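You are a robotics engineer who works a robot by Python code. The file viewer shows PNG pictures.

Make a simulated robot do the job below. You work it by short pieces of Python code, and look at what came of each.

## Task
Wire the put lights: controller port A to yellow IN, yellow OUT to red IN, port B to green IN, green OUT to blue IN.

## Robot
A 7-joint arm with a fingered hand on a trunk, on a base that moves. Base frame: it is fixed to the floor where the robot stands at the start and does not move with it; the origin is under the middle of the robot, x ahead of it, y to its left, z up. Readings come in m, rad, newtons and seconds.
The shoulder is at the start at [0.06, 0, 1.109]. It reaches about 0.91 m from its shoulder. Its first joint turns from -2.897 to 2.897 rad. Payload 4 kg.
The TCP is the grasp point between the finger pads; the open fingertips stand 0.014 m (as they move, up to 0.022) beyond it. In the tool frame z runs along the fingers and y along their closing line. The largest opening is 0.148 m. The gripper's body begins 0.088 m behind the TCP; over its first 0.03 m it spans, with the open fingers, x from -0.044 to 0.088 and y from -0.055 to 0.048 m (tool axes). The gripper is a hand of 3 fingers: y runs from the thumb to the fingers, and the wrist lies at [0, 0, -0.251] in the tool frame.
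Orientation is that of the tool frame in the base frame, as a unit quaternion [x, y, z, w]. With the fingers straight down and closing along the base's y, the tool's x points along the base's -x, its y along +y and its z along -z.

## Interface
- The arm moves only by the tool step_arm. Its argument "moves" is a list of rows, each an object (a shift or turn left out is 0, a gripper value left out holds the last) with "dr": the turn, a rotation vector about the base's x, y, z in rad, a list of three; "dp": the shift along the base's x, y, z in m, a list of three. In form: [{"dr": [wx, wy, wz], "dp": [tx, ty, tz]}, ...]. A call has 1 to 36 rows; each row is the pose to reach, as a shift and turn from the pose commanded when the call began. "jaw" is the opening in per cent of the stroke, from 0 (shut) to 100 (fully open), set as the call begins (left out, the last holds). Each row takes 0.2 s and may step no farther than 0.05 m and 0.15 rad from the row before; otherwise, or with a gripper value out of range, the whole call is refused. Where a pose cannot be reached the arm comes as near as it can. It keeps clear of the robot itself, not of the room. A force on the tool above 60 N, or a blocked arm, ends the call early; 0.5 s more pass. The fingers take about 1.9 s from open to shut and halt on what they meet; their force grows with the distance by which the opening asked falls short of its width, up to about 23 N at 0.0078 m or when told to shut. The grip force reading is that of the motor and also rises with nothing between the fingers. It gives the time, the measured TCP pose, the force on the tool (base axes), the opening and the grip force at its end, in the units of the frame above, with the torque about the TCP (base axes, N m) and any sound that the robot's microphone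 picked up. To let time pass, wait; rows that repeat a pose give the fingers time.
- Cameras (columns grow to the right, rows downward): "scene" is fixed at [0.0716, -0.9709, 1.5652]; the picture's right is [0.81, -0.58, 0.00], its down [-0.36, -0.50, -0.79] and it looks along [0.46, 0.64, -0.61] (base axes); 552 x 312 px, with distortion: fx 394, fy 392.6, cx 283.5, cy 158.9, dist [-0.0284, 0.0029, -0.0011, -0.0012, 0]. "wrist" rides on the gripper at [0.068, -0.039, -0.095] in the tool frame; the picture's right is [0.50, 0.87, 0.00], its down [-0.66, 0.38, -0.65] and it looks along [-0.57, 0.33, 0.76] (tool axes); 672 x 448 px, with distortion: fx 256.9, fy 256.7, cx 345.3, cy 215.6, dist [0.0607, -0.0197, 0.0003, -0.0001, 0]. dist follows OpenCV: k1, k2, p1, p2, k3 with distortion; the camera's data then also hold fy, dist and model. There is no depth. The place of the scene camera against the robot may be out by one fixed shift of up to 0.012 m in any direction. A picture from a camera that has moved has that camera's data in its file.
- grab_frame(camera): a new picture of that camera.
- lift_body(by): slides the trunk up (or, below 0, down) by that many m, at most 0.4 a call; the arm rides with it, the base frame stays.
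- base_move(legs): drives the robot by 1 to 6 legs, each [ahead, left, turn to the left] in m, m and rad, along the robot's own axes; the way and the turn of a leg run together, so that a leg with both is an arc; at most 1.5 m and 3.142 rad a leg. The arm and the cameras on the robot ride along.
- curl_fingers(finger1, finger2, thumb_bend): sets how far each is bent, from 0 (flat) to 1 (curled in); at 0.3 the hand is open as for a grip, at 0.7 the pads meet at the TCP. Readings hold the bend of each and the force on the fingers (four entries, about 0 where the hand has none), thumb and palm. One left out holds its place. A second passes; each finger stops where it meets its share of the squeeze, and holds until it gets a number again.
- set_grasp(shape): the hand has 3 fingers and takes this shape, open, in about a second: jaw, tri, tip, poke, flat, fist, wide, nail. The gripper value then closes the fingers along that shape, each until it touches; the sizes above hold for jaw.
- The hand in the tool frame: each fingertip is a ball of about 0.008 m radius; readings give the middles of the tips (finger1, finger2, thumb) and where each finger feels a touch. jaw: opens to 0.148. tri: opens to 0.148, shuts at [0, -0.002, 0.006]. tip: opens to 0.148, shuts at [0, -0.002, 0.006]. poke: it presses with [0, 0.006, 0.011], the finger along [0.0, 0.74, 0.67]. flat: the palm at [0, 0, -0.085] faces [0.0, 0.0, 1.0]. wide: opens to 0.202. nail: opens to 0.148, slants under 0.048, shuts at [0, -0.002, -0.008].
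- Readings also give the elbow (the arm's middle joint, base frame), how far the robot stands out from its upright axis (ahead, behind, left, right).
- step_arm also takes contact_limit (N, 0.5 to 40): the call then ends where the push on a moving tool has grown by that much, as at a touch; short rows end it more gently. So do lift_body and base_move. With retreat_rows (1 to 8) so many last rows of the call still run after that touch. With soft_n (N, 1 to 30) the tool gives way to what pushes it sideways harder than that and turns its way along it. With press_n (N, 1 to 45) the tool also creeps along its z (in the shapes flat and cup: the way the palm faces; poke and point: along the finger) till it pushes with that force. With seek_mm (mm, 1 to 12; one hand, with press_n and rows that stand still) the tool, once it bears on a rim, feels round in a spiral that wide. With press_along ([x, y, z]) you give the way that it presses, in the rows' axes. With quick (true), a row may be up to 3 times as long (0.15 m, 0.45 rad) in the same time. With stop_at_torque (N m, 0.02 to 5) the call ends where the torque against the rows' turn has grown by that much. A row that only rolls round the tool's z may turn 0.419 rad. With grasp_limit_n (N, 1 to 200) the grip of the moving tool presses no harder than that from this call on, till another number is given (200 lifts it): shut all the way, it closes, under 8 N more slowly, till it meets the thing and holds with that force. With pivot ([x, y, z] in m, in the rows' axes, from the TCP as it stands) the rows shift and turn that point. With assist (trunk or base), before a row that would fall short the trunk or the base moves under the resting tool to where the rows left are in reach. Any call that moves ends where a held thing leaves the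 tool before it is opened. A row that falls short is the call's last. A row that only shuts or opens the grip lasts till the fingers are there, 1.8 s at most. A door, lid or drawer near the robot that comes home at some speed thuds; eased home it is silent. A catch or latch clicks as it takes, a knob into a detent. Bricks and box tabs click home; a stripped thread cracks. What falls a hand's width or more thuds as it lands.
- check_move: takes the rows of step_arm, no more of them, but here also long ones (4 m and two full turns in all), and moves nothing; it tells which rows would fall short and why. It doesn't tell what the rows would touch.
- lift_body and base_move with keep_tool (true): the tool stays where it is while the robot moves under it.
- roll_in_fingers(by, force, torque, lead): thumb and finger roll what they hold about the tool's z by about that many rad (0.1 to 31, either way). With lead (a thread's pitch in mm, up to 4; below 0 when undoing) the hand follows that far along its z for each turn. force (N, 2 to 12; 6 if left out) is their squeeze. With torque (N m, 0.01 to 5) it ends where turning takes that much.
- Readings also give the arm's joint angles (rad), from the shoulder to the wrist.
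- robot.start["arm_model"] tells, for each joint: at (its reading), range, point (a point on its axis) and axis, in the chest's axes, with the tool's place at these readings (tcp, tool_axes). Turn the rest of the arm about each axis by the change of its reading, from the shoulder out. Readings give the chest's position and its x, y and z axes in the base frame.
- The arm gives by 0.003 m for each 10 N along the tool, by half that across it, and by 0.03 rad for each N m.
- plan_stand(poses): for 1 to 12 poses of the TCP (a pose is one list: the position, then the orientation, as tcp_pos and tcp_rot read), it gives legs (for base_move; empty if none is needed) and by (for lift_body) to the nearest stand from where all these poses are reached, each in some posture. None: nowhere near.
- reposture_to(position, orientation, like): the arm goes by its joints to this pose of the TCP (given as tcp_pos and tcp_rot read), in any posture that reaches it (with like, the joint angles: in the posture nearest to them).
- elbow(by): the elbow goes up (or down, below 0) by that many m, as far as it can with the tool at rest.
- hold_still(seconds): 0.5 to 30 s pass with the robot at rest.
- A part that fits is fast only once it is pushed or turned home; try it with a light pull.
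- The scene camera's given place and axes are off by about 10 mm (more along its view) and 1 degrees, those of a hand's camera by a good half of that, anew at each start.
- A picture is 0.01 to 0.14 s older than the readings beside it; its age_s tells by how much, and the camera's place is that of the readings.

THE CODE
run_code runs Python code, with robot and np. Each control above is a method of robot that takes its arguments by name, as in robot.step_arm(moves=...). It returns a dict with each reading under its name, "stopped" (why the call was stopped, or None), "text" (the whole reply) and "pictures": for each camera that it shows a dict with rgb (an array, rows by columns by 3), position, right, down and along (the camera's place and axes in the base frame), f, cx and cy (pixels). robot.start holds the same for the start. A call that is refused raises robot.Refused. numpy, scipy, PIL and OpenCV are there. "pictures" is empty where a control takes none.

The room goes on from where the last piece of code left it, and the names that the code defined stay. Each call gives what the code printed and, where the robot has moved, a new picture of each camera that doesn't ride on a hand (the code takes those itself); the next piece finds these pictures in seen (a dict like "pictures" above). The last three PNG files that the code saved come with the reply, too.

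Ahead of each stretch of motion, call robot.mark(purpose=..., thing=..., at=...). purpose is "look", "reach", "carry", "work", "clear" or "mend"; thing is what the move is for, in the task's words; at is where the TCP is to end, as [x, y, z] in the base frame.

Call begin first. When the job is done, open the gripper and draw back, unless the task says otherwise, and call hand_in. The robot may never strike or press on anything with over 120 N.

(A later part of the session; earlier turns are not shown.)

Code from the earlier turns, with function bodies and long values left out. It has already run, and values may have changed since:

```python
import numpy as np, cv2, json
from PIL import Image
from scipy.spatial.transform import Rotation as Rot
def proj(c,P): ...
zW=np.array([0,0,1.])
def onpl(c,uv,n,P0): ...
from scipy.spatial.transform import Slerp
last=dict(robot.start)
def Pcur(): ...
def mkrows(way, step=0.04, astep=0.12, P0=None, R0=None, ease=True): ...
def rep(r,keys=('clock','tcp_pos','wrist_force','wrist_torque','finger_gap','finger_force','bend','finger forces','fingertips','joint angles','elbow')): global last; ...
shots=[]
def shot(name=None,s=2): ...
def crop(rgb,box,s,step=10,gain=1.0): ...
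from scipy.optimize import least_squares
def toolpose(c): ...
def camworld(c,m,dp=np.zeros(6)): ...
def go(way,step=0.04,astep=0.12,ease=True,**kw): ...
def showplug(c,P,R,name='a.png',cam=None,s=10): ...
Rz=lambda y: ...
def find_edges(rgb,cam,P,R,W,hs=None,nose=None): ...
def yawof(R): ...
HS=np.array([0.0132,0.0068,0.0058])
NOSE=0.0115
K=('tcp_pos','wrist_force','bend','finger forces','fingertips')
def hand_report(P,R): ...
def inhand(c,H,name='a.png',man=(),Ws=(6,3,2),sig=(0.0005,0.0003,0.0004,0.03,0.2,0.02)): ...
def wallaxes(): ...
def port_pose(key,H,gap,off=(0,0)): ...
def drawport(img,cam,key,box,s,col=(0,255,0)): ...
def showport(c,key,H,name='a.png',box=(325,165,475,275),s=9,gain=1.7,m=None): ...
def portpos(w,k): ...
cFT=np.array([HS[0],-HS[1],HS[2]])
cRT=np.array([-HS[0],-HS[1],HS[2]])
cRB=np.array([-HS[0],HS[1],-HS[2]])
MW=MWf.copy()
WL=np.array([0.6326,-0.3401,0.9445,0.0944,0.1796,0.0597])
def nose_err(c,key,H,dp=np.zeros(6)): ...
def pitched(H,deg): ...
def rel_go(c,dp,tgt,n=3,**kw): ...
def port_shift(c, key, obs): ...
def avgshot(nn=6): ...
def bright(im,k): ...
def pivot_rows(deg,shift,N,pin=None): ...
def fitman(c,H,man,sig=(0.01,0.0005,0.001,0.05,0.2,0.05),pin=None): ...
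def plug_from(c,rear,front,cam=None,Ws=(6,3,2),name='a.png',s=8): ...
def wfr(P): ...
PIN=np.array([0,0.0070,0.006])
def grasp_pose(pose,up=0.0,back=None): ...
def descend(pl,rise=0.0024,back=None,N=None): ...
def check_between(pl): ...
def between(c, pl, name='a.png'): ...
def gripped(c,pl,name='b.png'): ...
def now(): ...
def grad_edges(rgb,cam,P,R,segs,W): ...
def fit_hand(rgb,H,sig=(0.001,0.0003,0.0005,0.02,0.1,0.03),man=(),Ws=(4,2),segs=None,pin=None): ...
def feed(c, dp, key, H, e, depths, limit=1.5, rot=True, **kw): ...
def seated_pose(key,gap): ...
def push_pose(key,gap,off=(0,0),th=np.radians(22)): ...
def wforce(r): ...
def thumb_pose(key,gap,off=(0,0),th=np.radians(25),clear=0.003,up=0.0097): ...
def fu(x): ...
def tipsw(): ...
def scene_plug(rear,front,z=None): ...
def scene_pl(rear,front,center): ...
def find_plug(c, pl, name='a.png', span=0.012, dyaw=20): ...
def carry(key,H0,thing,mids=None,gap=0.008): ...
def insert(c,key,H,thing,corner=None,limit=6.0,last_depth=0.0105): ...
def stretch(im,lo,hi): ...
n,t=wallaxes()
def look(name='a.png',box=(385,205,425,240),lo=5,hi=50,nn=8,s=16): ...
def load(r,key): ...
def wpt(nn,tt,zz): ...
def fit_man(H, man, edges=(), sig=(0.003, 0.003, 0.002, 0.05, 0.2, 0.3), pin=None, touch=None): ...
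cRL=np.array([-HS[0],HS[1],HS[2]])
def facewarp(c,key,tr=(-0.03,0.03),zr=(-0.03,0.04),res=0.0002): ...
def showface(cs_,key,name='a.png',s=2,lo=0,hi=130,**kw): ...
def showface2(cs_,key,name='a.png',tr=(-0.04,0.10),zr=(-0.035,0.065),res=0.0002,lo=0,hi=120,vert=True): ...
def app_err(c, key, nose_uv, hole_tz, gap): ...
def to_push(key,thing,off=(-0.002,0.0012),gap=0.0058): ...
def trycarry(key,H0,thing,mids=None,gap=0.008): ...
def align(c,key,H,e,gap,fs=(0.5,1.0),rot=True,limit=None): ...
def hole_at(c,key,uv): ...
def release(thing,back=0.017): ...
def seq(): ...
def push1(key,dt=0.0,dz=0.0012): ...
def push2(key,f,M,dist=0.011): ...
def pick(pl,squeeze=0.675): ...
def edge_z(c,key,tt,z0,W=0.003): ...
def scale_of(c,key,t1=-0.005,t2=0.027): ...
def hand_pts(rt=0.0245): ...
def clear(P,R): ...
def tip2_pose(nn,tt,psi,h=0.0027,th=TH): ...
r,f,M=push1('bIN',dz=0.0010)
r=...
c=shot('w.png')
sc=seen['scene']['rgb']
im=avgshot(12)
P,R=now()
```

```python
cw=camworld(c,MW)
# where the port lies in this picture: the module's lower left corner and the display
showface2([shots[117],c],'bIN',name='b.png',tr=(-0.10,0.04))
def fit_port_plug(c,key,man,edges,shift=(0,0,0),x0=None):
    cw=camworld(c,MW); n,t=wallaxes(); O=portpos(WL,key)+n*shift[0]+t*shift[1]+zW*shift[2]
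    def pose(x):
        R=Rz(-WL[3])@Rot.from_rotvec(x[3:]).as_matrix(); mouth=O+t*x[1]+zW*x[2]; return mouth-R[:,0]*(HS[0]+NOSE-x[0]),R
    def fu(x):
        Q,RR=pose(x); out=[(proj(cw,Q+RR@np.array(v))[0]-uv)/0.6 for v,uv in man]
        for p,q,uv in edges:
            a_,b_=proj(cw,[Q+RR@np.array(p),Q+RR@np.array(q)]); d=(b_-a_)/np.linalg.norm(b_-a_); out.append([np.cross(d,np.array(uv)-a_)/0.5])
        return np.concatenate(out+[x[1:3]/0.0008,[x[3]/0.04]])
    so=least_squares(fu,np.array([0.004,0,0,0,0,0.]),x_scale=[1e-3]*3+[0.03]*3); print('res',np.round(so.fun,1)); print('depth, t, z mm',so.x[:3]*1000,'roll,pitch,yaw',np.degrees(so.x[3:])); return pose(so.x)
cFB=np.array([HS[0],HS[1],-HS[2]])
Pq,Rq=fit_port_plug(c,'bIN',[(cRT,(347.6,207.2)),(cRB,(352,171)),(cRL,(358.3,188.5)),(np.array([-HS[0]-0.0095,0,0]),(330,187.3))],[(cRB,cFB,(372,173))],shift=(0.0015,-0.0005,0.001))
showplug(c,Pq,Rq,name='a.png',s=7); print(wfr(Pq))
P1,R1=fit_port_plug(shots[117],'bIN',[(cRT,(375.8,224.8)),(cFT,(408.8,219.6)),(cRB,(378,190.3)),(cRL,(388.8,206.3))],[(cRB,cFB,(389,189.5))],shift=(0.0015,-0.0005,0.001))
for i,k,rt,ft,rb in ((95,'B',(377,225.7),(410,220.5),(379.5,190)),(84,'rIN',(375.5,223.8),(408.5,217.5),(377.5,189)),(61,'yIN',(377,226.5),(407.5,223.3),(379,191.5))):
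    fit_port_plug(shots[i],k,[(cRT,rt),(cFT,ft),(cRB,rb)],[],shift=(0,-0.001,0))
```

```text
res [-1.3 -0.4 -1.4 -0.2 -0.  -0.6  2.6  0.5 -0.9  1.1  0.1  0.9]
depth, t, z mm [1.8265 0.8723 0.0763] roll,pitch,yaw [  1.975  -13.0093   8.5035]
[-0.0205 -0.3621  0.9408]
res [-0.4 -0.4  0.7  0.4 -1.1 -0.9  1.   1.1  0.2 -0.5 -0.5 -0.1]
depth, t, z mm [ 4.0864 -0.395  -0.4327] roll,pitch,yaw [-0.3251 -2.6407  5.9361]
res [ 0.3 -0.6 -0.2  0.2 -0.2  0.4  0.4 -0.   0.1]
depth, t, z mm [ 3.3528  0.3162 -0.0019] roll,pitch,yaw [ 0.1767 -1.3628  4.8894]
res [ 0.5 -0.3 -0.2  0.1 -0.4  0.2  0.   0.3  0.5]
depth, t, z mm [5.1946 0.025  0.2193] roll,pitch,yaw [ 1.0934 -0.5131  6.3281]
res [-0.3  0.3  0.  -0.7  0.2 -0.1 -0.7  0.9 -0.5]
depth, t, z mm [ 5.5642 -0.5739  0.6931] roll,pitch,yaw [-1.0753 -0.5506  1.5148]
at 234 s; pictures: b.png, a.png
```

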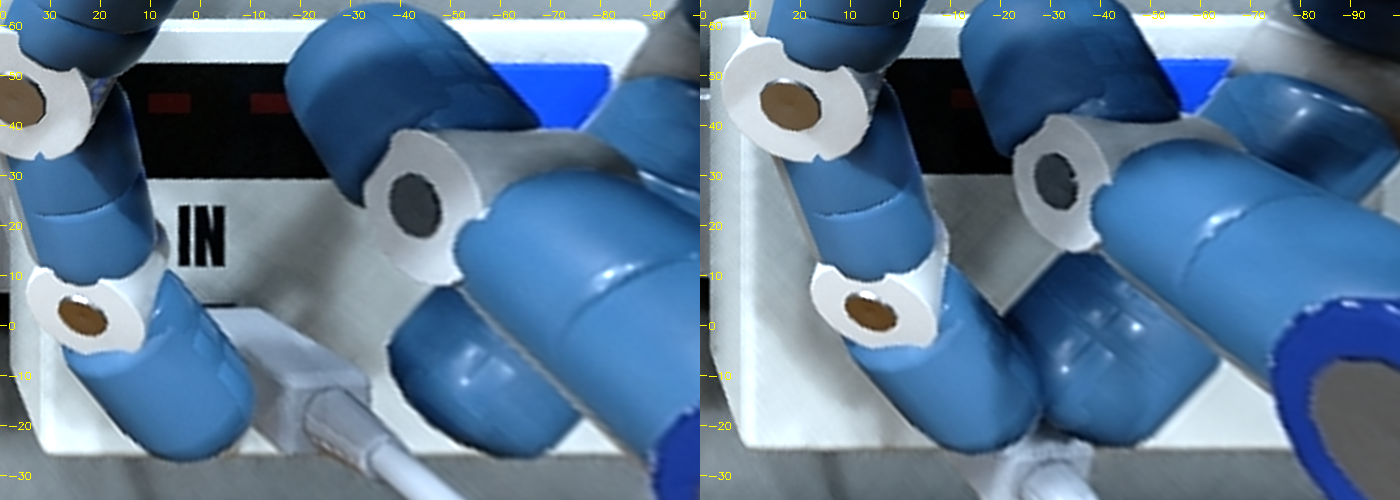

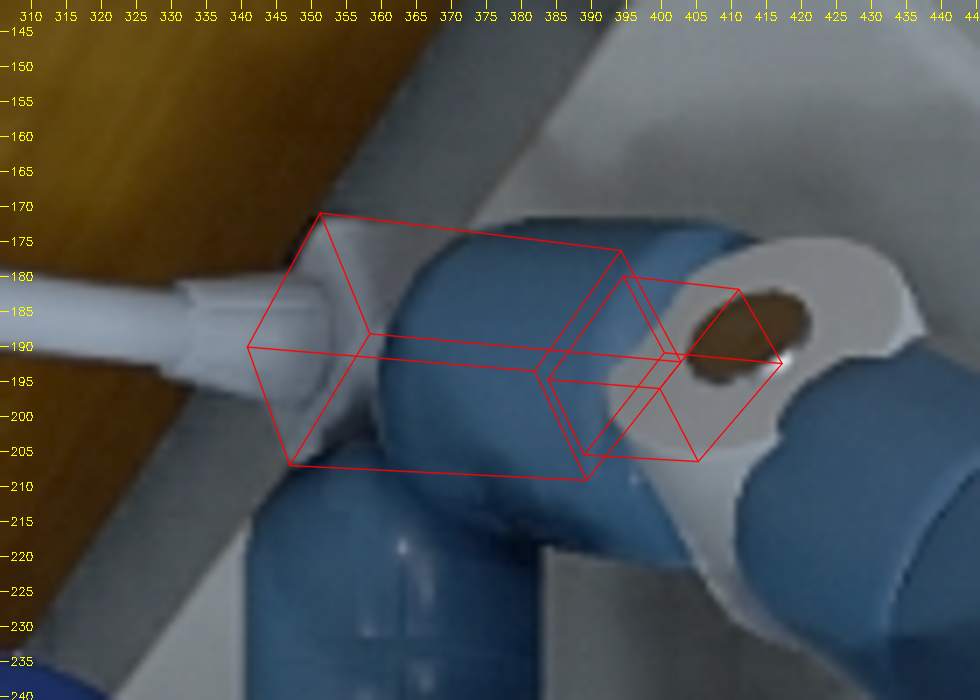

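```python
P,R=now(); tgt=Pq+Rq@np.array([-0.0075,0,0.0012]); Pg=tgt-R@PIN
print('shift n,t,z',wfr(Pg)-wfr(P),clear(Pg,R))
robot.mark(purpose='mend',thing='plug tipped in blue IN',at=Pg.tolist())
r=rep(robot.curl_fingers(finger1=0.615,finger2=0.615),K)
c=shot(); im=avgshot(8); c['avg']=im
Image.fromarray(crop(stretch(im,10,130),np.array((320,155,440,235)),11,step=5)).save('a.png')
```

```text
shift n,t,z [ 0.0005 -0.0012 -0.0113] [ 14.6  14.4 124.5 129.7]
stopped: None
  tcp_pos [0.5632, -0.6682, 0.9494]
  wrist_force [-0.3, 0.1, -0.2]
  bend [0.61, 0.61, 1.0]
  finger forces [0.0, 0.0, 0.1, 0.0, 0.1, 0.0]
  fingertips [[0.0217, 0.0123, 0.006], [-0.0221, 0.0124, 0.0045], [0.0001, 0.0285, -0.0379]]
  > mean force: [-1.02, -0.72, 2.4]
  wrist(wall frame) [-0.1551 -0.363   1.1604] elbow [-0.4414 -0.3494  1.3146]
shot 119
frame diff 4.36642684417517
at 236 s; pictures: scene, a.png
```

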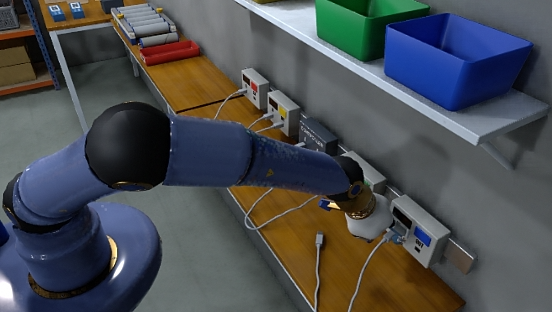

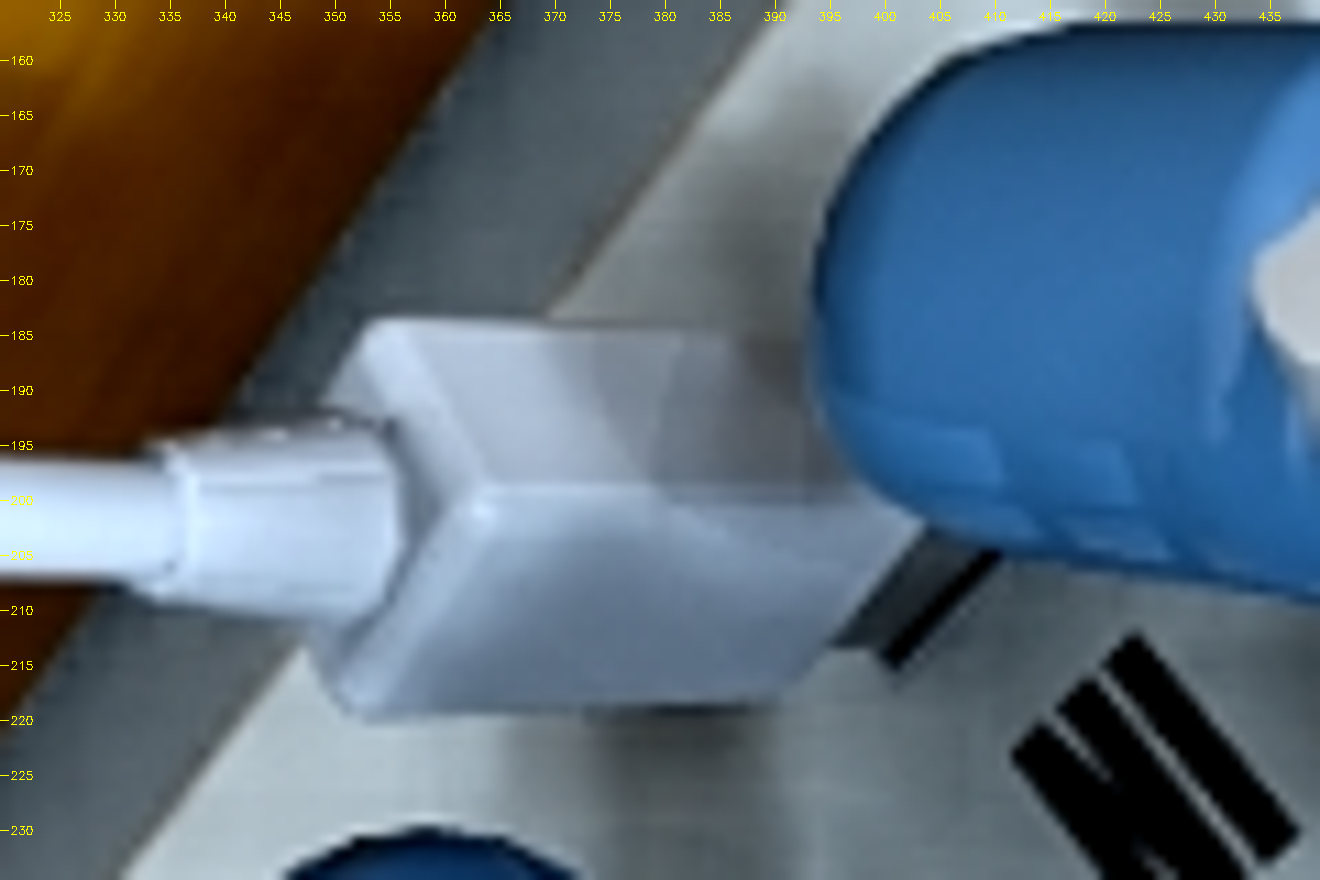

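```python
h=hole_at(c,'bIN',(400.9,215.6)); scale_of(c,'bIN')
Pq,Rq=fit_port_plug(c,'bIN',[(cRT,(351.8,219.8)),(cFT,(390,218.4)),(cRB,(353.3,183.2)),(cRL,(363,199.5))],[(cRB,cFB,(390,184.6)),(cFT,cFT*[1,-1,1],(403.5,202.3))],shift=(0.0,(h[0]+6.5)/1000,(h[1]-4.5)/1000))
showplug(c,Pq,Rq,name='a.png',s=7); print(wfr(Pq)); Pt,Rt=toolpose(c); print(wfr(Pt),wfr(Pcur())); hand_report(Rt.T@(Pq-Pt),Rt.T@Rq)
```

```text
hole corner [-6.8373  4.9901]
display foot 29.70  module foot -25.15  -> 54.85
res [-1.4  0.1  1.3 -0.2 -0.3 -1.   1.   0.8 -0.4  0.3 -0.5 -0.4 -0.7]
depth, t, z mm [ 3.3677 -0.421  -0.3118] roll,pitch,yaw [-1.6182 -6.8069  5.4966]
[-0.0211 -0.362   0.9426]
[-0.0373 -0.3601  0.9505] [-0.0371 -0.3624  0.9494]
in hand: centre [-0.0019  0.0093  0.0154] pinch in plug [-0.006   0.0024  0.0075] roll,pitch,yaw deg [-1.115   2.2121  5.7711]
at 236 s; pictures: a.png
```

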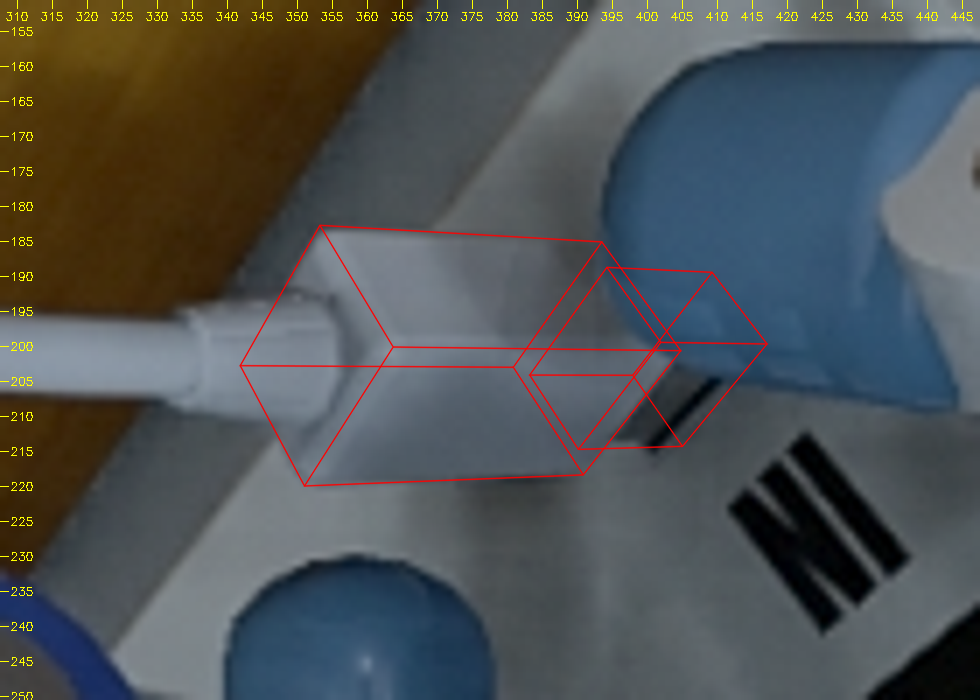

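```python
rear=Pq-Rq[:,0]*HS[0]; print(wfr(rear))
# the same relation as at yellow OUT, in the camera's own readings
P74,_=toolpose(shots[73]); print('camera-implied less TCP reading at yOUT',wfr(P74)-wfr(shots[73]['P']))
Pg=rear-n*0.0138+zW*0.0028; d=Pg-Pt; print(np.array([d@n,d@t,d[2]])*1000)
robot.mark(purpose='mend',thing='push plug home in blue IN',at=(Pcur()+d).tolist())
r=rep(robot.step_arm(moves=[{'dp':(d*0.6).tolist()},{'dp':d.tolist()}]),K)
c=shot(); im=avgshot(8); c['avg']=im
a=crop(im,np.array((345,175,445,250)),12,step=5,gain=1.7); Image.fromarray(a).save('a.png')
```

```text
[-0.0341 -0.3633  0.9411]
camera-implied less TCP reading at yOUT [ 0.0023  0.0011 -0.0002]
[-10.6393  -3.259   -6.6233]
stopped: None
  tcp_pos [0.5524, -0.6676, 0.9423]
  wrist_force [0.7, 0.5, -0.8]
  bend [0.61, 0.61, 1.0]
  finger forces [0.0, 0.0, 0.1, 0.0, 0.0, 0.0]
  fingertips [[0.0217, 0.0123, 0.006], [-0.0221, 0.0123, 0.0053], [0.0001, 0.0285, -0.0379]]
  > joints allow a turn about the tool's z of: [3.316, -3.316]
  wrist(wall frame) [-0.1662 -0.3663  1.1533] elbow [-0.4476 -0.3515  1.3163]
shot 120
frame diff 1.1682854131235827
at 237 s; pictures: scene, a.png
```

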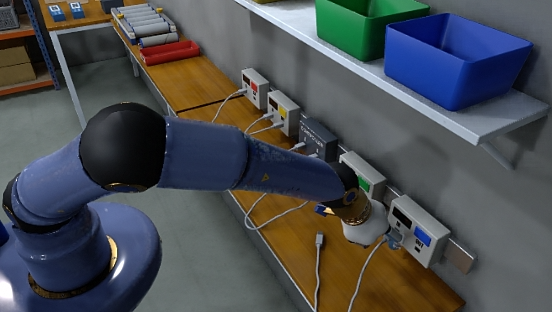

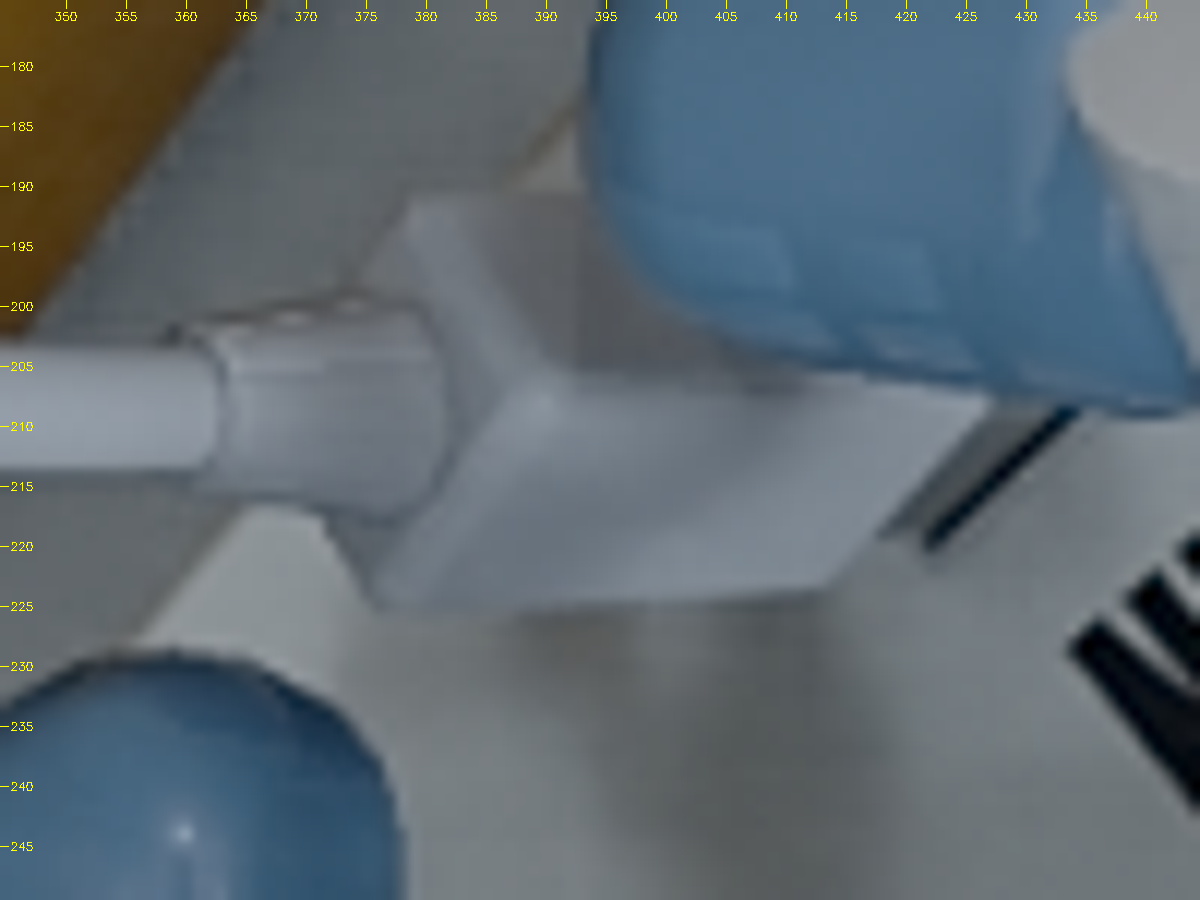

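```python
def rear_in_tool(s_,key,rt,ft,rb,hole,dn=0.0):
    h=hole_at(s_,key,hole); cw=camworld(s_,MW); p=onpl(cw,hole,n,WL[:3]+n*dn)-portpos(WL,key)
    Pq,Rq=fit_port_plug(s_,key,[(cRT,rt),(cFT,ft),(cRB,rb)],[],shift=(dn,p@t+0.0065,p[2]-0.0045))
    Pt,Rt=toolpose(s_); v=Pq-Rq[:,0]*HS[0]-Pt; print('   rear centre from TCP n,t,z',np.round(np.array([v@n,v@t,v[2]])*1000,1)); return Pq,Rq
print('yIN (then moved t-1.7,z+1)'); rear_in_tool(shots[61],'yIN',(377,226.5),(407.5,223.3),(379,191.5),(412.5,219.3),-0.0005)
print('yOUT (then moved n+3.5,z-3)'); rear_in_tool(shots[73],'yOUT',(379.3,218.5),(410,215.5),(383.5,182.3),(414.2,212.5),-0.001)
print('rIN'); rear_in_tool(shots[84],'rIN',(375.5,223.8),(408.5,217.5),(377.5,189),(413.8,213.6),-0.0007)
print('B'); rear_in_tool(shots[95],'B',(377,225.7),(410,220.5),(379.5,190),(415.5,217),-0.0005)
print('gIN (then t+2.7,n+1,z-1)'); rear_in_tool(shots[105],'gIN',(382.5,221),(413.3,216.7),(386,185.3),(418,213),0.0003)
print('bIN failed'); rear_in_tool(shots[117],'bIN',(375.8,224.8),(408.8,219.6),(378,190.3),(414.2,215.8),0.001)
print('now'); Pq,Rq=rear_in_tool(shots[120],'bIN',(375.7,225.3),(413,223.5),(378.8,190.8),(422,220.7),0.001)
scale_of(shots[117],'bIN'); scale_of(shots[120],'bIN'); scale_of(shots[105],'gIN'); scale_of(shots[84],'rIN'); scale_of(shots[61],'yIN')
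```

```text
yIN (then moved t-1.7,z+1)
hole corner [-7.5594  5.0113]
res [-0.4  0.5  0.1 -0.5  0.3 -0.3 -0.6  0.4 -0.4]
depth, t, z mm [ 5.4831 -0.4564  0.3179] roll,pitch,yaw [-0.9774 -0.5773  1.4322]
   rear centre from TCP n,t,z [16.4 -2.3 -3.1]
yOUT (then moved n+3.5,z-3)
hole corner [-5.5136  5.4461]
res [ 0.4 -0.3 -0.2 -0.  -0.3  0.2 -0.1  0.4  0.5]
depth, t, z mm [ 6.0504 -0.0525  0.35  ] roll,pitch,yaw [ 1.0893 -0.3592  0.7705]
   rear centre from TCP n,t,z [16.7  2.  -4.8]
rIN
hole corner [-7.1001  4.3593]
res [ 0.5 -0.1 -0.1 -0.1 -0.4 -0.  -0.2  0.5  0.6]
depth, t, z mm [ 5.0261 -0.1899  0.3698] roll,pitch,yaw [ 1.273  -0.1433  6.2839]
   rear centre from TCP n,t,z [17.1 -2.6 -5. ]
B
hole corner [-7.8706  3.5661]
res [ 0.4 -0.7 -0.3 -0.  -0.2  0.6  0.2  0.5  0. ]
depth, t, z mm [4.2996 0.1347 0.4308] roll,pitch,yaw [ 0.0944 -1.2593  4.986 ]
   rear centre from TCP n,t,z [17.6 -2.5 -4. ]
gIN (then t+2.7,n+1,z-1)
hole corner [-6.5355  5.1462]
res [ 0.2  0.2  0.  -0.2 -0.2 -0.2 -0.4  0.4  0.5]
depth, t, z mm [ 5.7705 -0.3355  0.3147] roll,pitch,yaw [1.0775 0.6921 2.7415]
   rear centre from TCP n,t,z [17.1  2.2 -3. ]
bIN failed
hole corner [-7.1662  4.4273]
res [ 0.2  0.  -0.1 -0.2 -0.2 -0.1 -0.3  0.4  0.2]
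depth, t, z mm [ 5.1561 -0.2237  0.3335] roll,pitch,yaw [ 0.5684 -1.3925  5.6872]
   rear centre from TCP n,t,z [17.9 -3.4 -4.9]
now
hole corner [-7.5951  5.1532]
res [-0.2  0.8  0.4 -0.1  0.  -0.7 -0.4 -0.2  0.4]
depth, t, z mm [ 4.2653 -0.3568 -0.1763] roll,pitch,yaw [ 0.8095 -8.2793  8.0241]
   rear centre from TCP n,t,z [15.8 -2.1 -3.4]
display foot 29.25  module foot -25.85  -> 55.10
display foot 30.00  module foot -25.05  -> 55.05
display foot 30.05  module foot -25.15  -> 55.20
display foot 29.70  module foot -26.80  -> 56.50
display foot 30.35  module foot -25.45  -> 55.80
at 237 s; pictures: none, as the robot has not moved
```

```python
r=rep(robot.step_arm(moves=[{'dp':(n*0.002-t*0.0014-zW*0.0016).tolist()}]),K)
r=rep(robot.curl_fingers(finger1=0.71,finger2=0.71),K); wforce(r); tipsw()
c=shot(); Image.fromarray(crop(avgshot(6),np.array((325,160,455,260)),9,step=5,gain=1.7)).save('a.png')
```

```text
stopped: None
  tcp_pos [0.5528, -0.6695, 0.9427]
  wrist_force [0.0, 0.9, 0.5]
  bend [0.61, 0.61, 1.0]
  finger forces [0.0, 0.1, 0.0, 0.0, 0.0, 0.0]
  fingertips [[0.0217, 0.0123, 0.006], [-0.0221, 0.0123, 0.0053], [0.0001, 0.0285, -0.0379]]
  > joints allow a turn about the tool's z of: [3.316, -3.316]
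  wrist(wall frame) [-0.1647 -0.3675  1.1518] elbow [-0.4464 -0.3527  1.3142]
stopped: None
  tcp_pos [0.5529, -0.6698, 0.9428]
  wrist_force [0.5, -0.8, 1.1]
  bend [0.68, 0.69, 1.0]
  finger forces [6.4, 7.2, 0.1, 0.0, 0.1, 0.0]
  fingertips [[0.0119, 0.002, 0.0069], [-0.0079, 0.004, 0.0066], [-0.0001, 0.0278, -0.0377]]
  > mean force: [0.01, 0.25, 0.4]
  > touch: [[0.0078, 0.005, 0.0101], [-0.0045, 0.0078, 0.0134], -]
  wrist(wall frame) [-0.1647 -0.3676  1.1517] elbow [-0.4464 -0.3528  1.3141]
  force n,t,z [-0.   0.2  0.4]
tips mid [-0.0405 -0.364  -0.0057]
shot 121
frame diff 3.4431633981717686
at 238 s; pictures: scene, a.png
```

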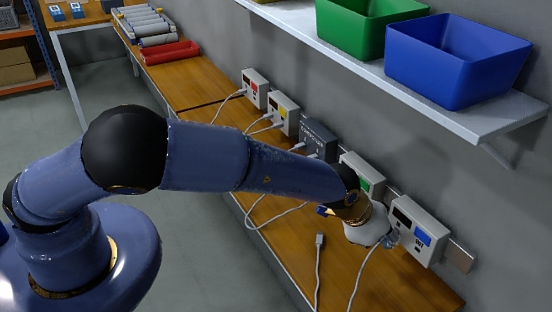

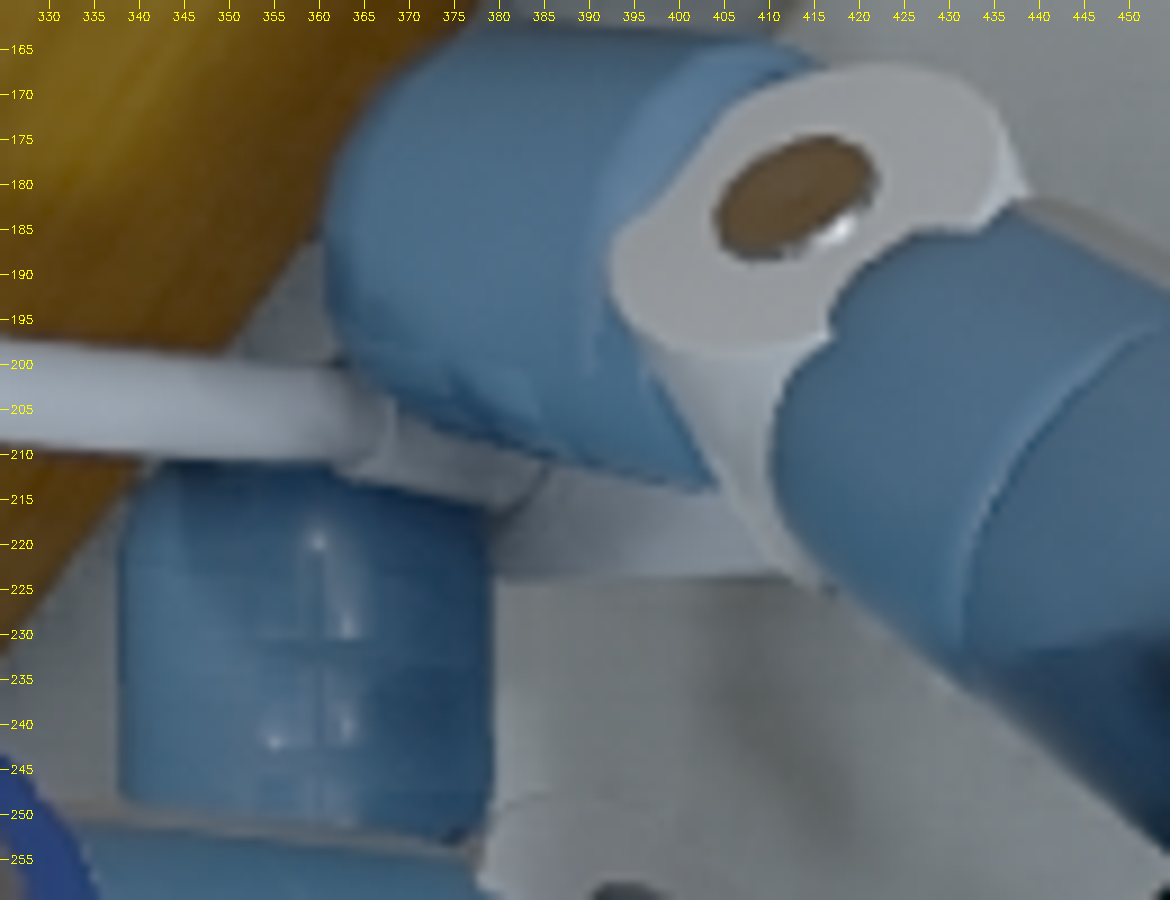

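```python
robot.mark(purpose='work',thing='push plug home in blue IN',at=(Pcur()+n*0.015+zW*0.007+t*0.003).tolist())
b=zW*0.0048+t*0.003
rows=[{'dp':(n*d+b*f).tolist()} for d,f in ((0.0015,0.5),(0.004,0.9),(0.007,1),(0.010,1),(0.0125,1),(0.0125,1),(0.0125,1))]
r=rep(robot.step_arm(moves=rows,contact_limit=18),K); f,M=load(r,'bIN'); tipsw()
c=shot(); Image.fromarray(crop(avgshot(6),np.array((325,160,455,260)),9,step=5,gain=1.7)).save('a.png')
```

```text
stopped: None
  tcp_pos [0.5614, -0.6694, 0.9459]
  wrist_force [-9.0, -0.5, -0.9]
  bend [0.71, 0.7, 1.0]
  finger forces [9.0, 11.1, 0.1, 0.0, 0.1, 0.1]
  fingertips [[0.0099, -0.0036, 0.0044], [-0.0097, 0.0, 0.0051], [0.0004, 0.0277, -0.0405]]
  > mean force: [-9.7, -0.26, -0.72]
  > touch: [[0.007, -0.0002, 0.0097], [-0.0057, 0.0029, 0.0098], -]
  > joints allow a turn about the tool's z of: [3.316, -3.316]
  wrist(wall frame) [-0.1541 -0.3662  1.1564] elbow [-0.4403 -0.3514  1.3107]
  force n,t,z [-9.6 -1.2 -0.7]
  moment on the tool about the nose: about t 0.069, about z -0.012  torque [0.03, 0.11, -0.02]
tips mid [-0.0372 -0.3633 -0.0035]
shot 122
frame diff 0.8357005562641724
at 240 s; pictures: scene, a.png
```

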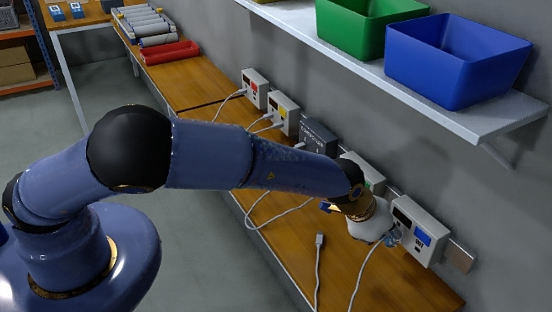

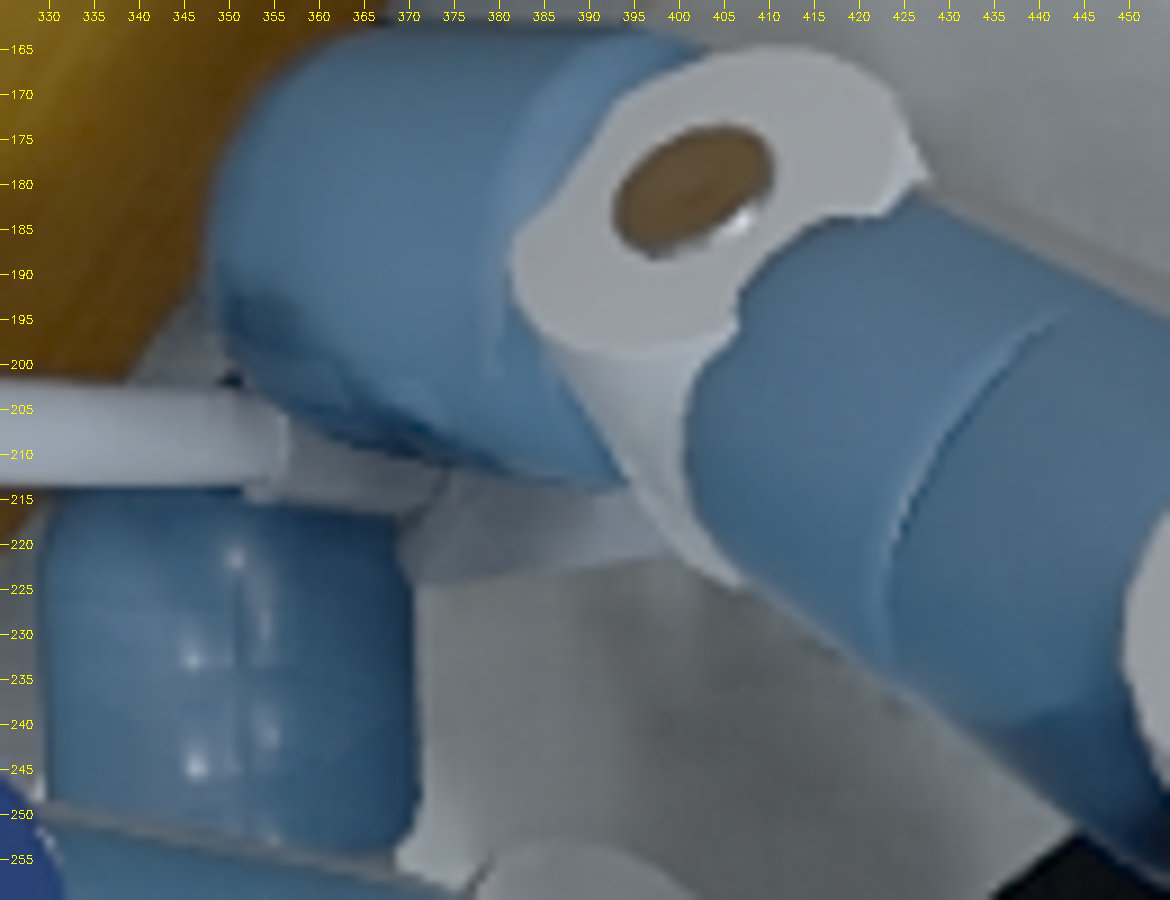

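```python
rows=[{'dp':(n*d+(zW*0.003+t*0.0012)*min(1,d/0.005)).tolist()} for d in (0.003,0.006,0.009,0.0125,0.0125,0.0125)]
r=rep(robot.step_arm(moves=rows,contact_limit=18),K); load(r,'bIN'); tipsw()
c=shot(); Image.fromarray(crop(avgshot(6),np.array((325,160,455,260)),9,step=5,gain=1.7)).save('a.png')
```

```text
stopped: None
  tcp_pos [0.5714, -0.67, 0.9493]
  wrist_force [-18.1, 0.4, 0.6]
  bend [0.71, 0.71, 1.0]
  finger forces [12.0, 14.0, 0.0, 0.0, 0.0, 0.1]
  fingertips [[0.0105, -0.0072, 0.0042], [-0.0096, -0.0041, 0.0049], [0.0004, 0.0277, -0.0405]]
  > mean force: [-18.15, 0.88, -0.81]
  > touch: [[0.0083, -0.005, 0.0081], [-0.0063, -0.0017, 0.0082], -]
  > joints allow a turn about the tool's z of: [3.316, -3.316]
  > heard: snap
  wrist(wall frame) [-0.1445 -0.3645  1.1607] elbow [-0.4347 -0.35    1.3075]
  force n,t,z [-18.2  -0.8  -0.8]
  moment on the tool about the nose: about t 0.008, about z -0.059  torque [-0.03, 0.13, -0.02]
tips mid [-0.0304 -0.3624 -0.0017]
shot 123
frame diff 0.8012429581207483
at 242 s; pictures: scene, a.png
```

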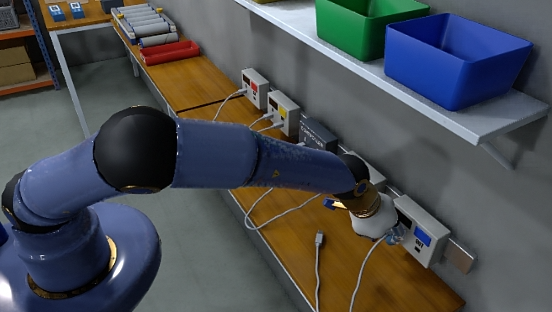

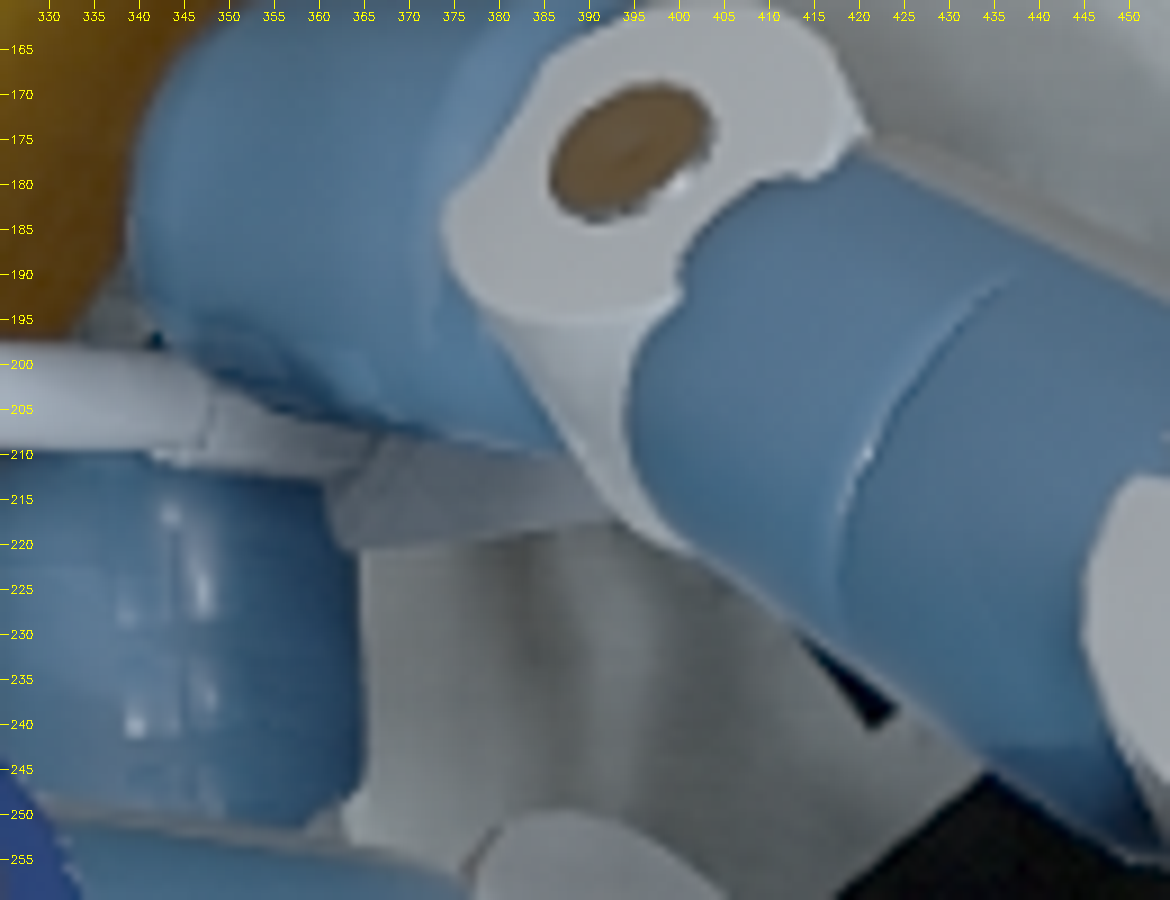

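```python
c=release('plug in blue IN',back=0.018)
sc=seen['scene']['rgb']; Image.fromarray(crop(sc,np.array((280,205,400,312)),9,step=5,gain=1.3)).save('a.png')
```

```text
stopped: None
  tcp_pos [0.5616, -0.6666, 0.9472]
  wrist_force [-1.9, 1.0, -1.8]
  bend [0.7, 0.68, 1.0]
  finger forces [5.8, 5.2, 0.0, 0.0, 0.1, 0.1]
  fingertips [[0.0093, 0.0009, 0.0064], [-0.0095, 0.0033, 0.0068], [-0.0003, 0.0281, -0.0392]]
  > touch: [[0.0053, 0.003, 0.0098], [-0.0074, 0.0063, 0.0123], -]
  > joints allow a turn about the tool's z of: [3.316, -3.316]
  wrist(wall frame) [-0.1569 -0.3638  1.1585] elbow [-0.4425 -0.3505  1.3142]
  force n,t,z [-2.   0.8 -1.8]
stopped: None
  tcp_pos [0.56, -0.6671, 0.9483]
  wrist_force [0.3, 0.1, -0.1]
  bend [0.61, 0.61, 1.0]
  finger forces [0.0, 0.0, 0.0, 0.0, 0.0, 0.0]
  fingertips [[0.0223, 0.0102, 0.0064], [-0.0209, 0.0126, 0.0069], [-0.0003, 0.0281, -0.0392]]
  > mean force: [-0.77, -0.2, -0.83]
  wrist(wall frame) [-0.1571 -0.3642  1.1598] elbow [-0.4433 -0.3507  1.3143]
shot 124
frame diff 1.9064216181264173
at 243 s; pictures: scene, w.png, b.png, a.png
```

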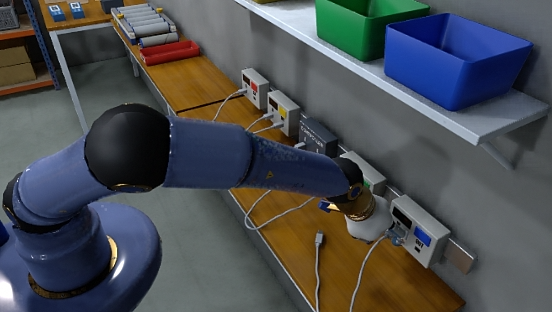

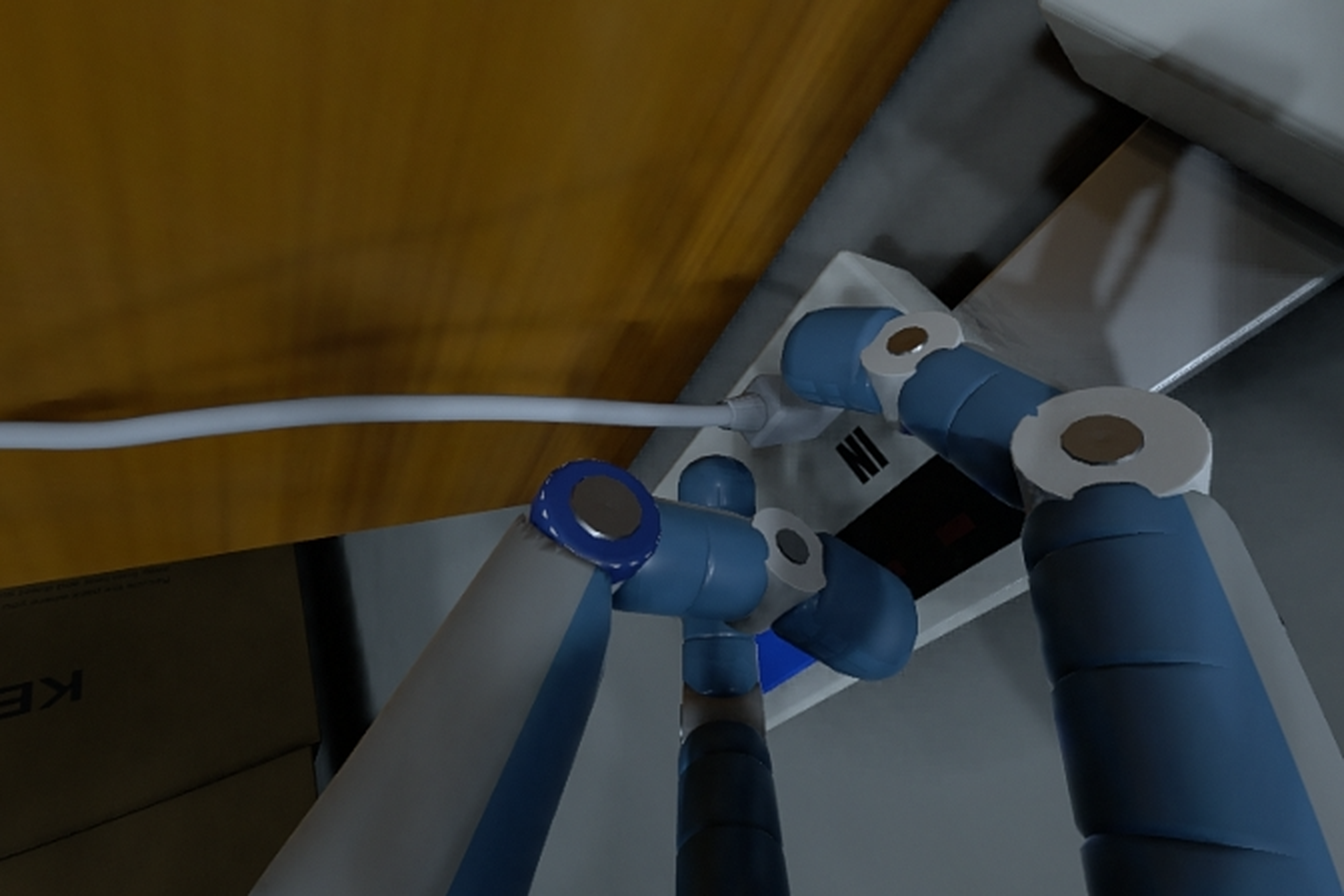

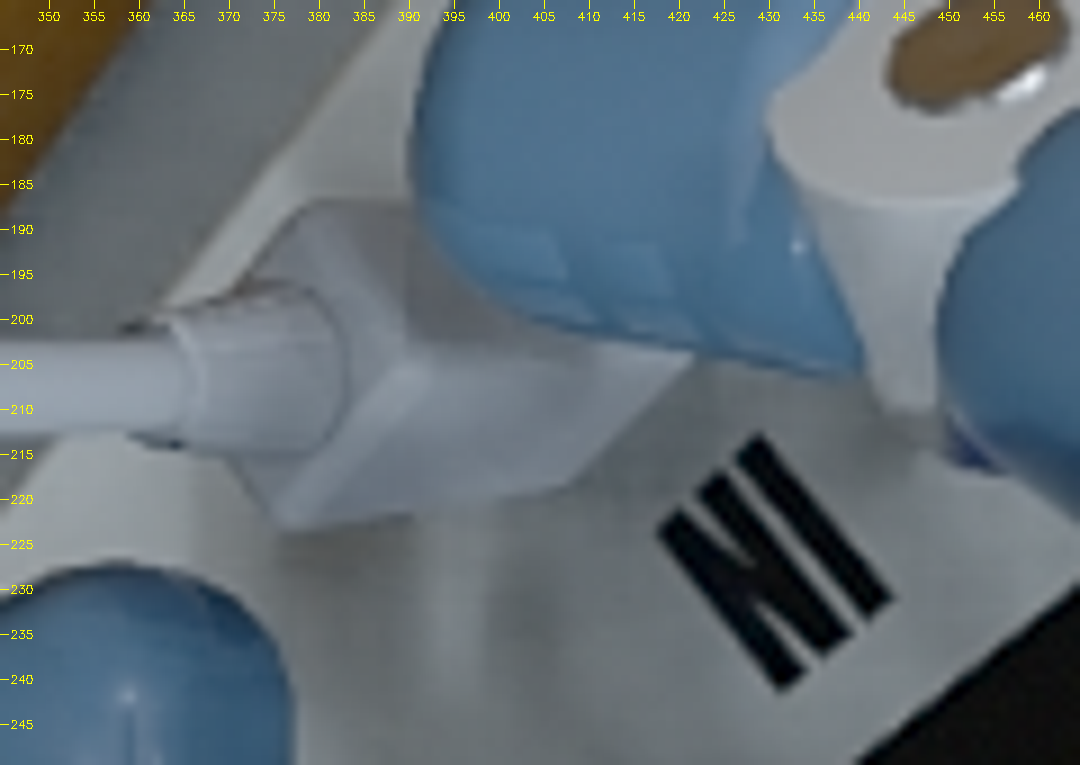

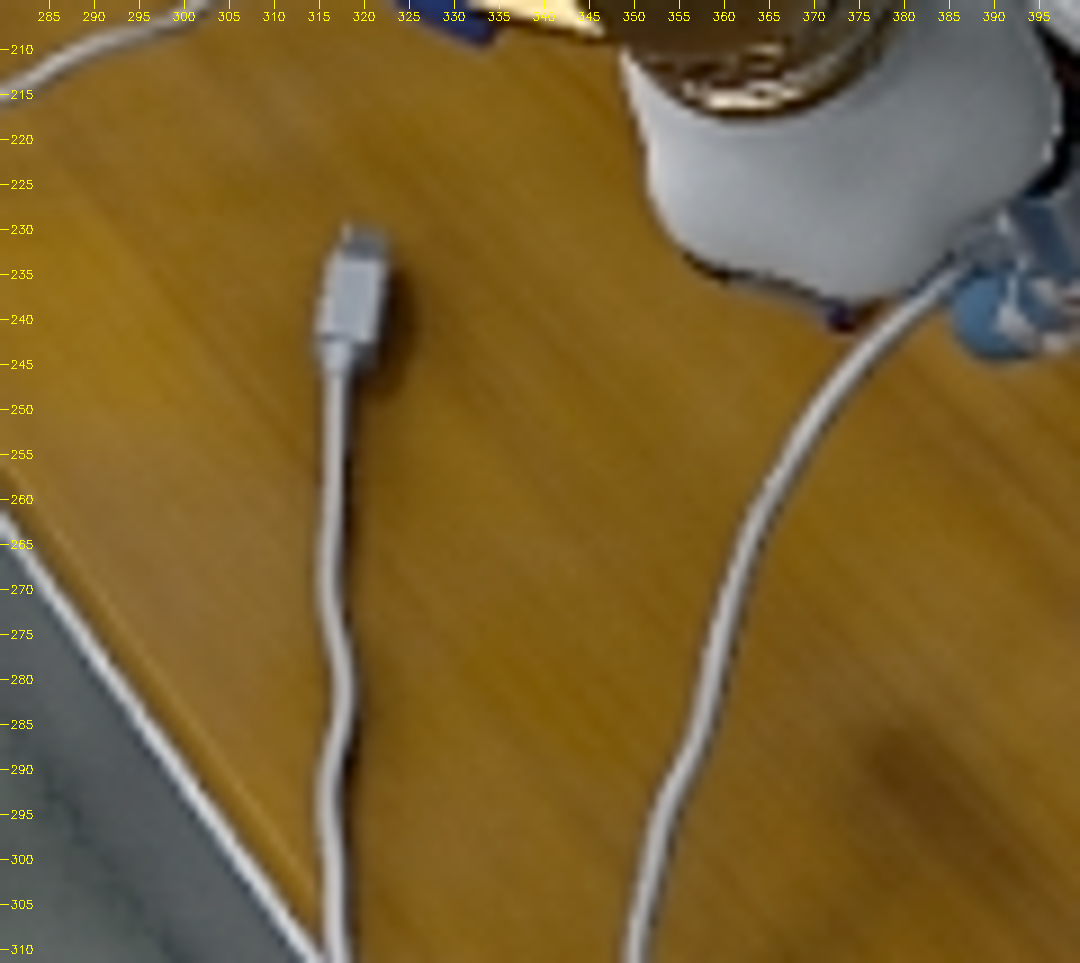

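```python
p4a=scene_pl((317.3,245),(320.2,231.5),(318.7,238.3))+np.array([0.0,-0.0015,0,0])
P0,R0=now(); Pg,Rg=grasp_pose(p4a,up=0.028); sl=Slerp([0,1],Rot.from_matrix([R0,Rg]))
print(wfr(Pg),clear(Pg,Rg),clear(*grasp_pose(p4a)))
way=[(P0+zW*0.026-n*0.010,sl(0.04).as_matrix()),(wpt(-0.095,-0.295,0.958),sl(0.6).as_matrix()),(Pg,Rg)]
rows=mkrows(way,0.03,0.11,P0,R0); ck=robot.check_move(moves=rows)['text']; print(len(rows),ck)
cl=np.array([clear(P0+rw['dp'],Rot.from_rotvec(rw['dr']).as_matrix()@R0) for rw in rows]); print(cl.min(0))
for rw in rows: print(np.round(wfr(P0+rw['dp']),3))
if ck.startswith('every row') and cl.min()>8:
    robot.mark(purpose='reach',thing='plug of the cable for green OUT',at=grasp_pose(p4a)[0].tolist())
    r=go(way,step=0.03,astep=0.11)
    c=shot('w.png'); p4a=find_plug(c,p4a)
```

```text
plug [ 0.4981 -0.5438  0.8681  0.7145] 40.93932454803769 [-0.1138 -0.2447  0.8701]
[-0.1263 -0.2595  0.9014] [79.3 80.  93.6 56.2] [79.3 90.  97.7 53.2]
9 every row is in reach
fingertips at the last pose, as now bent (base frame): [[0.479, -0.533, 0.899], [0.508, -0.564, 0.898], [0.492, -0.551, 0.947]]
[23.9 21.5 87.7 56.2]
[-0.047 -0.362  0.972]
[-0.056 -0.359  0.975]
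[-0.066 -0.346  0.973]
[-0.078 -0.325  0.968]
[-0.089 -0.303  0.962]
[-0.101 -0.288  0.953]
[-0.111 -0.276  0.936]
[-0.12  -0.266  0.918]
[-0.126 -0.26   0.901]
stopped: None
  clock 245.9
  tcp_pos [0.4844, -0.5561, 0.8986]
  wrist_force [-0.5, -0.3, -0.9]
  wrist_torque [0.01, 0.07, -0.01]
  finger forces [0.0, 0.0, 0.0, 0.1, 0.0, 0.0]
  fingertips [[0.0209, 0.0122, 0.0056], [-0.0218, 0.0123, 0.0066], [-0.0001, 0.0289, -0.038]]
  joint angles [-1.74, -1.08, -1.948, 1.833, -0.871, 0.763, -0.641]
  > joints allow a turn about the tool's z of: [4.363, -2.443]
  wrist(wall frame) [-0.1772 -0.3365  1.1297] elbow [-0.4694 -0.4022  1.2573]
  rows 9 off by mm [ 1.0879  0.8767 -1.1008] deg [0.1212 0.1045 0.0327]
shot 125
edges 42 rms px 0.54 shift mm [-0.0618  0.2265  0.0992] turn deg [ 0.0001 -0.0073 -2.7101]
plug [ 0.4994 -0.5466  0.8681  0.737 ] yaw 42.2291771809425 [-0.1122 -0.2474  0.8682] moved from guess [ 1.2963 -1.3833]
at 246 s; pictures: scene, w.png, a.png
```

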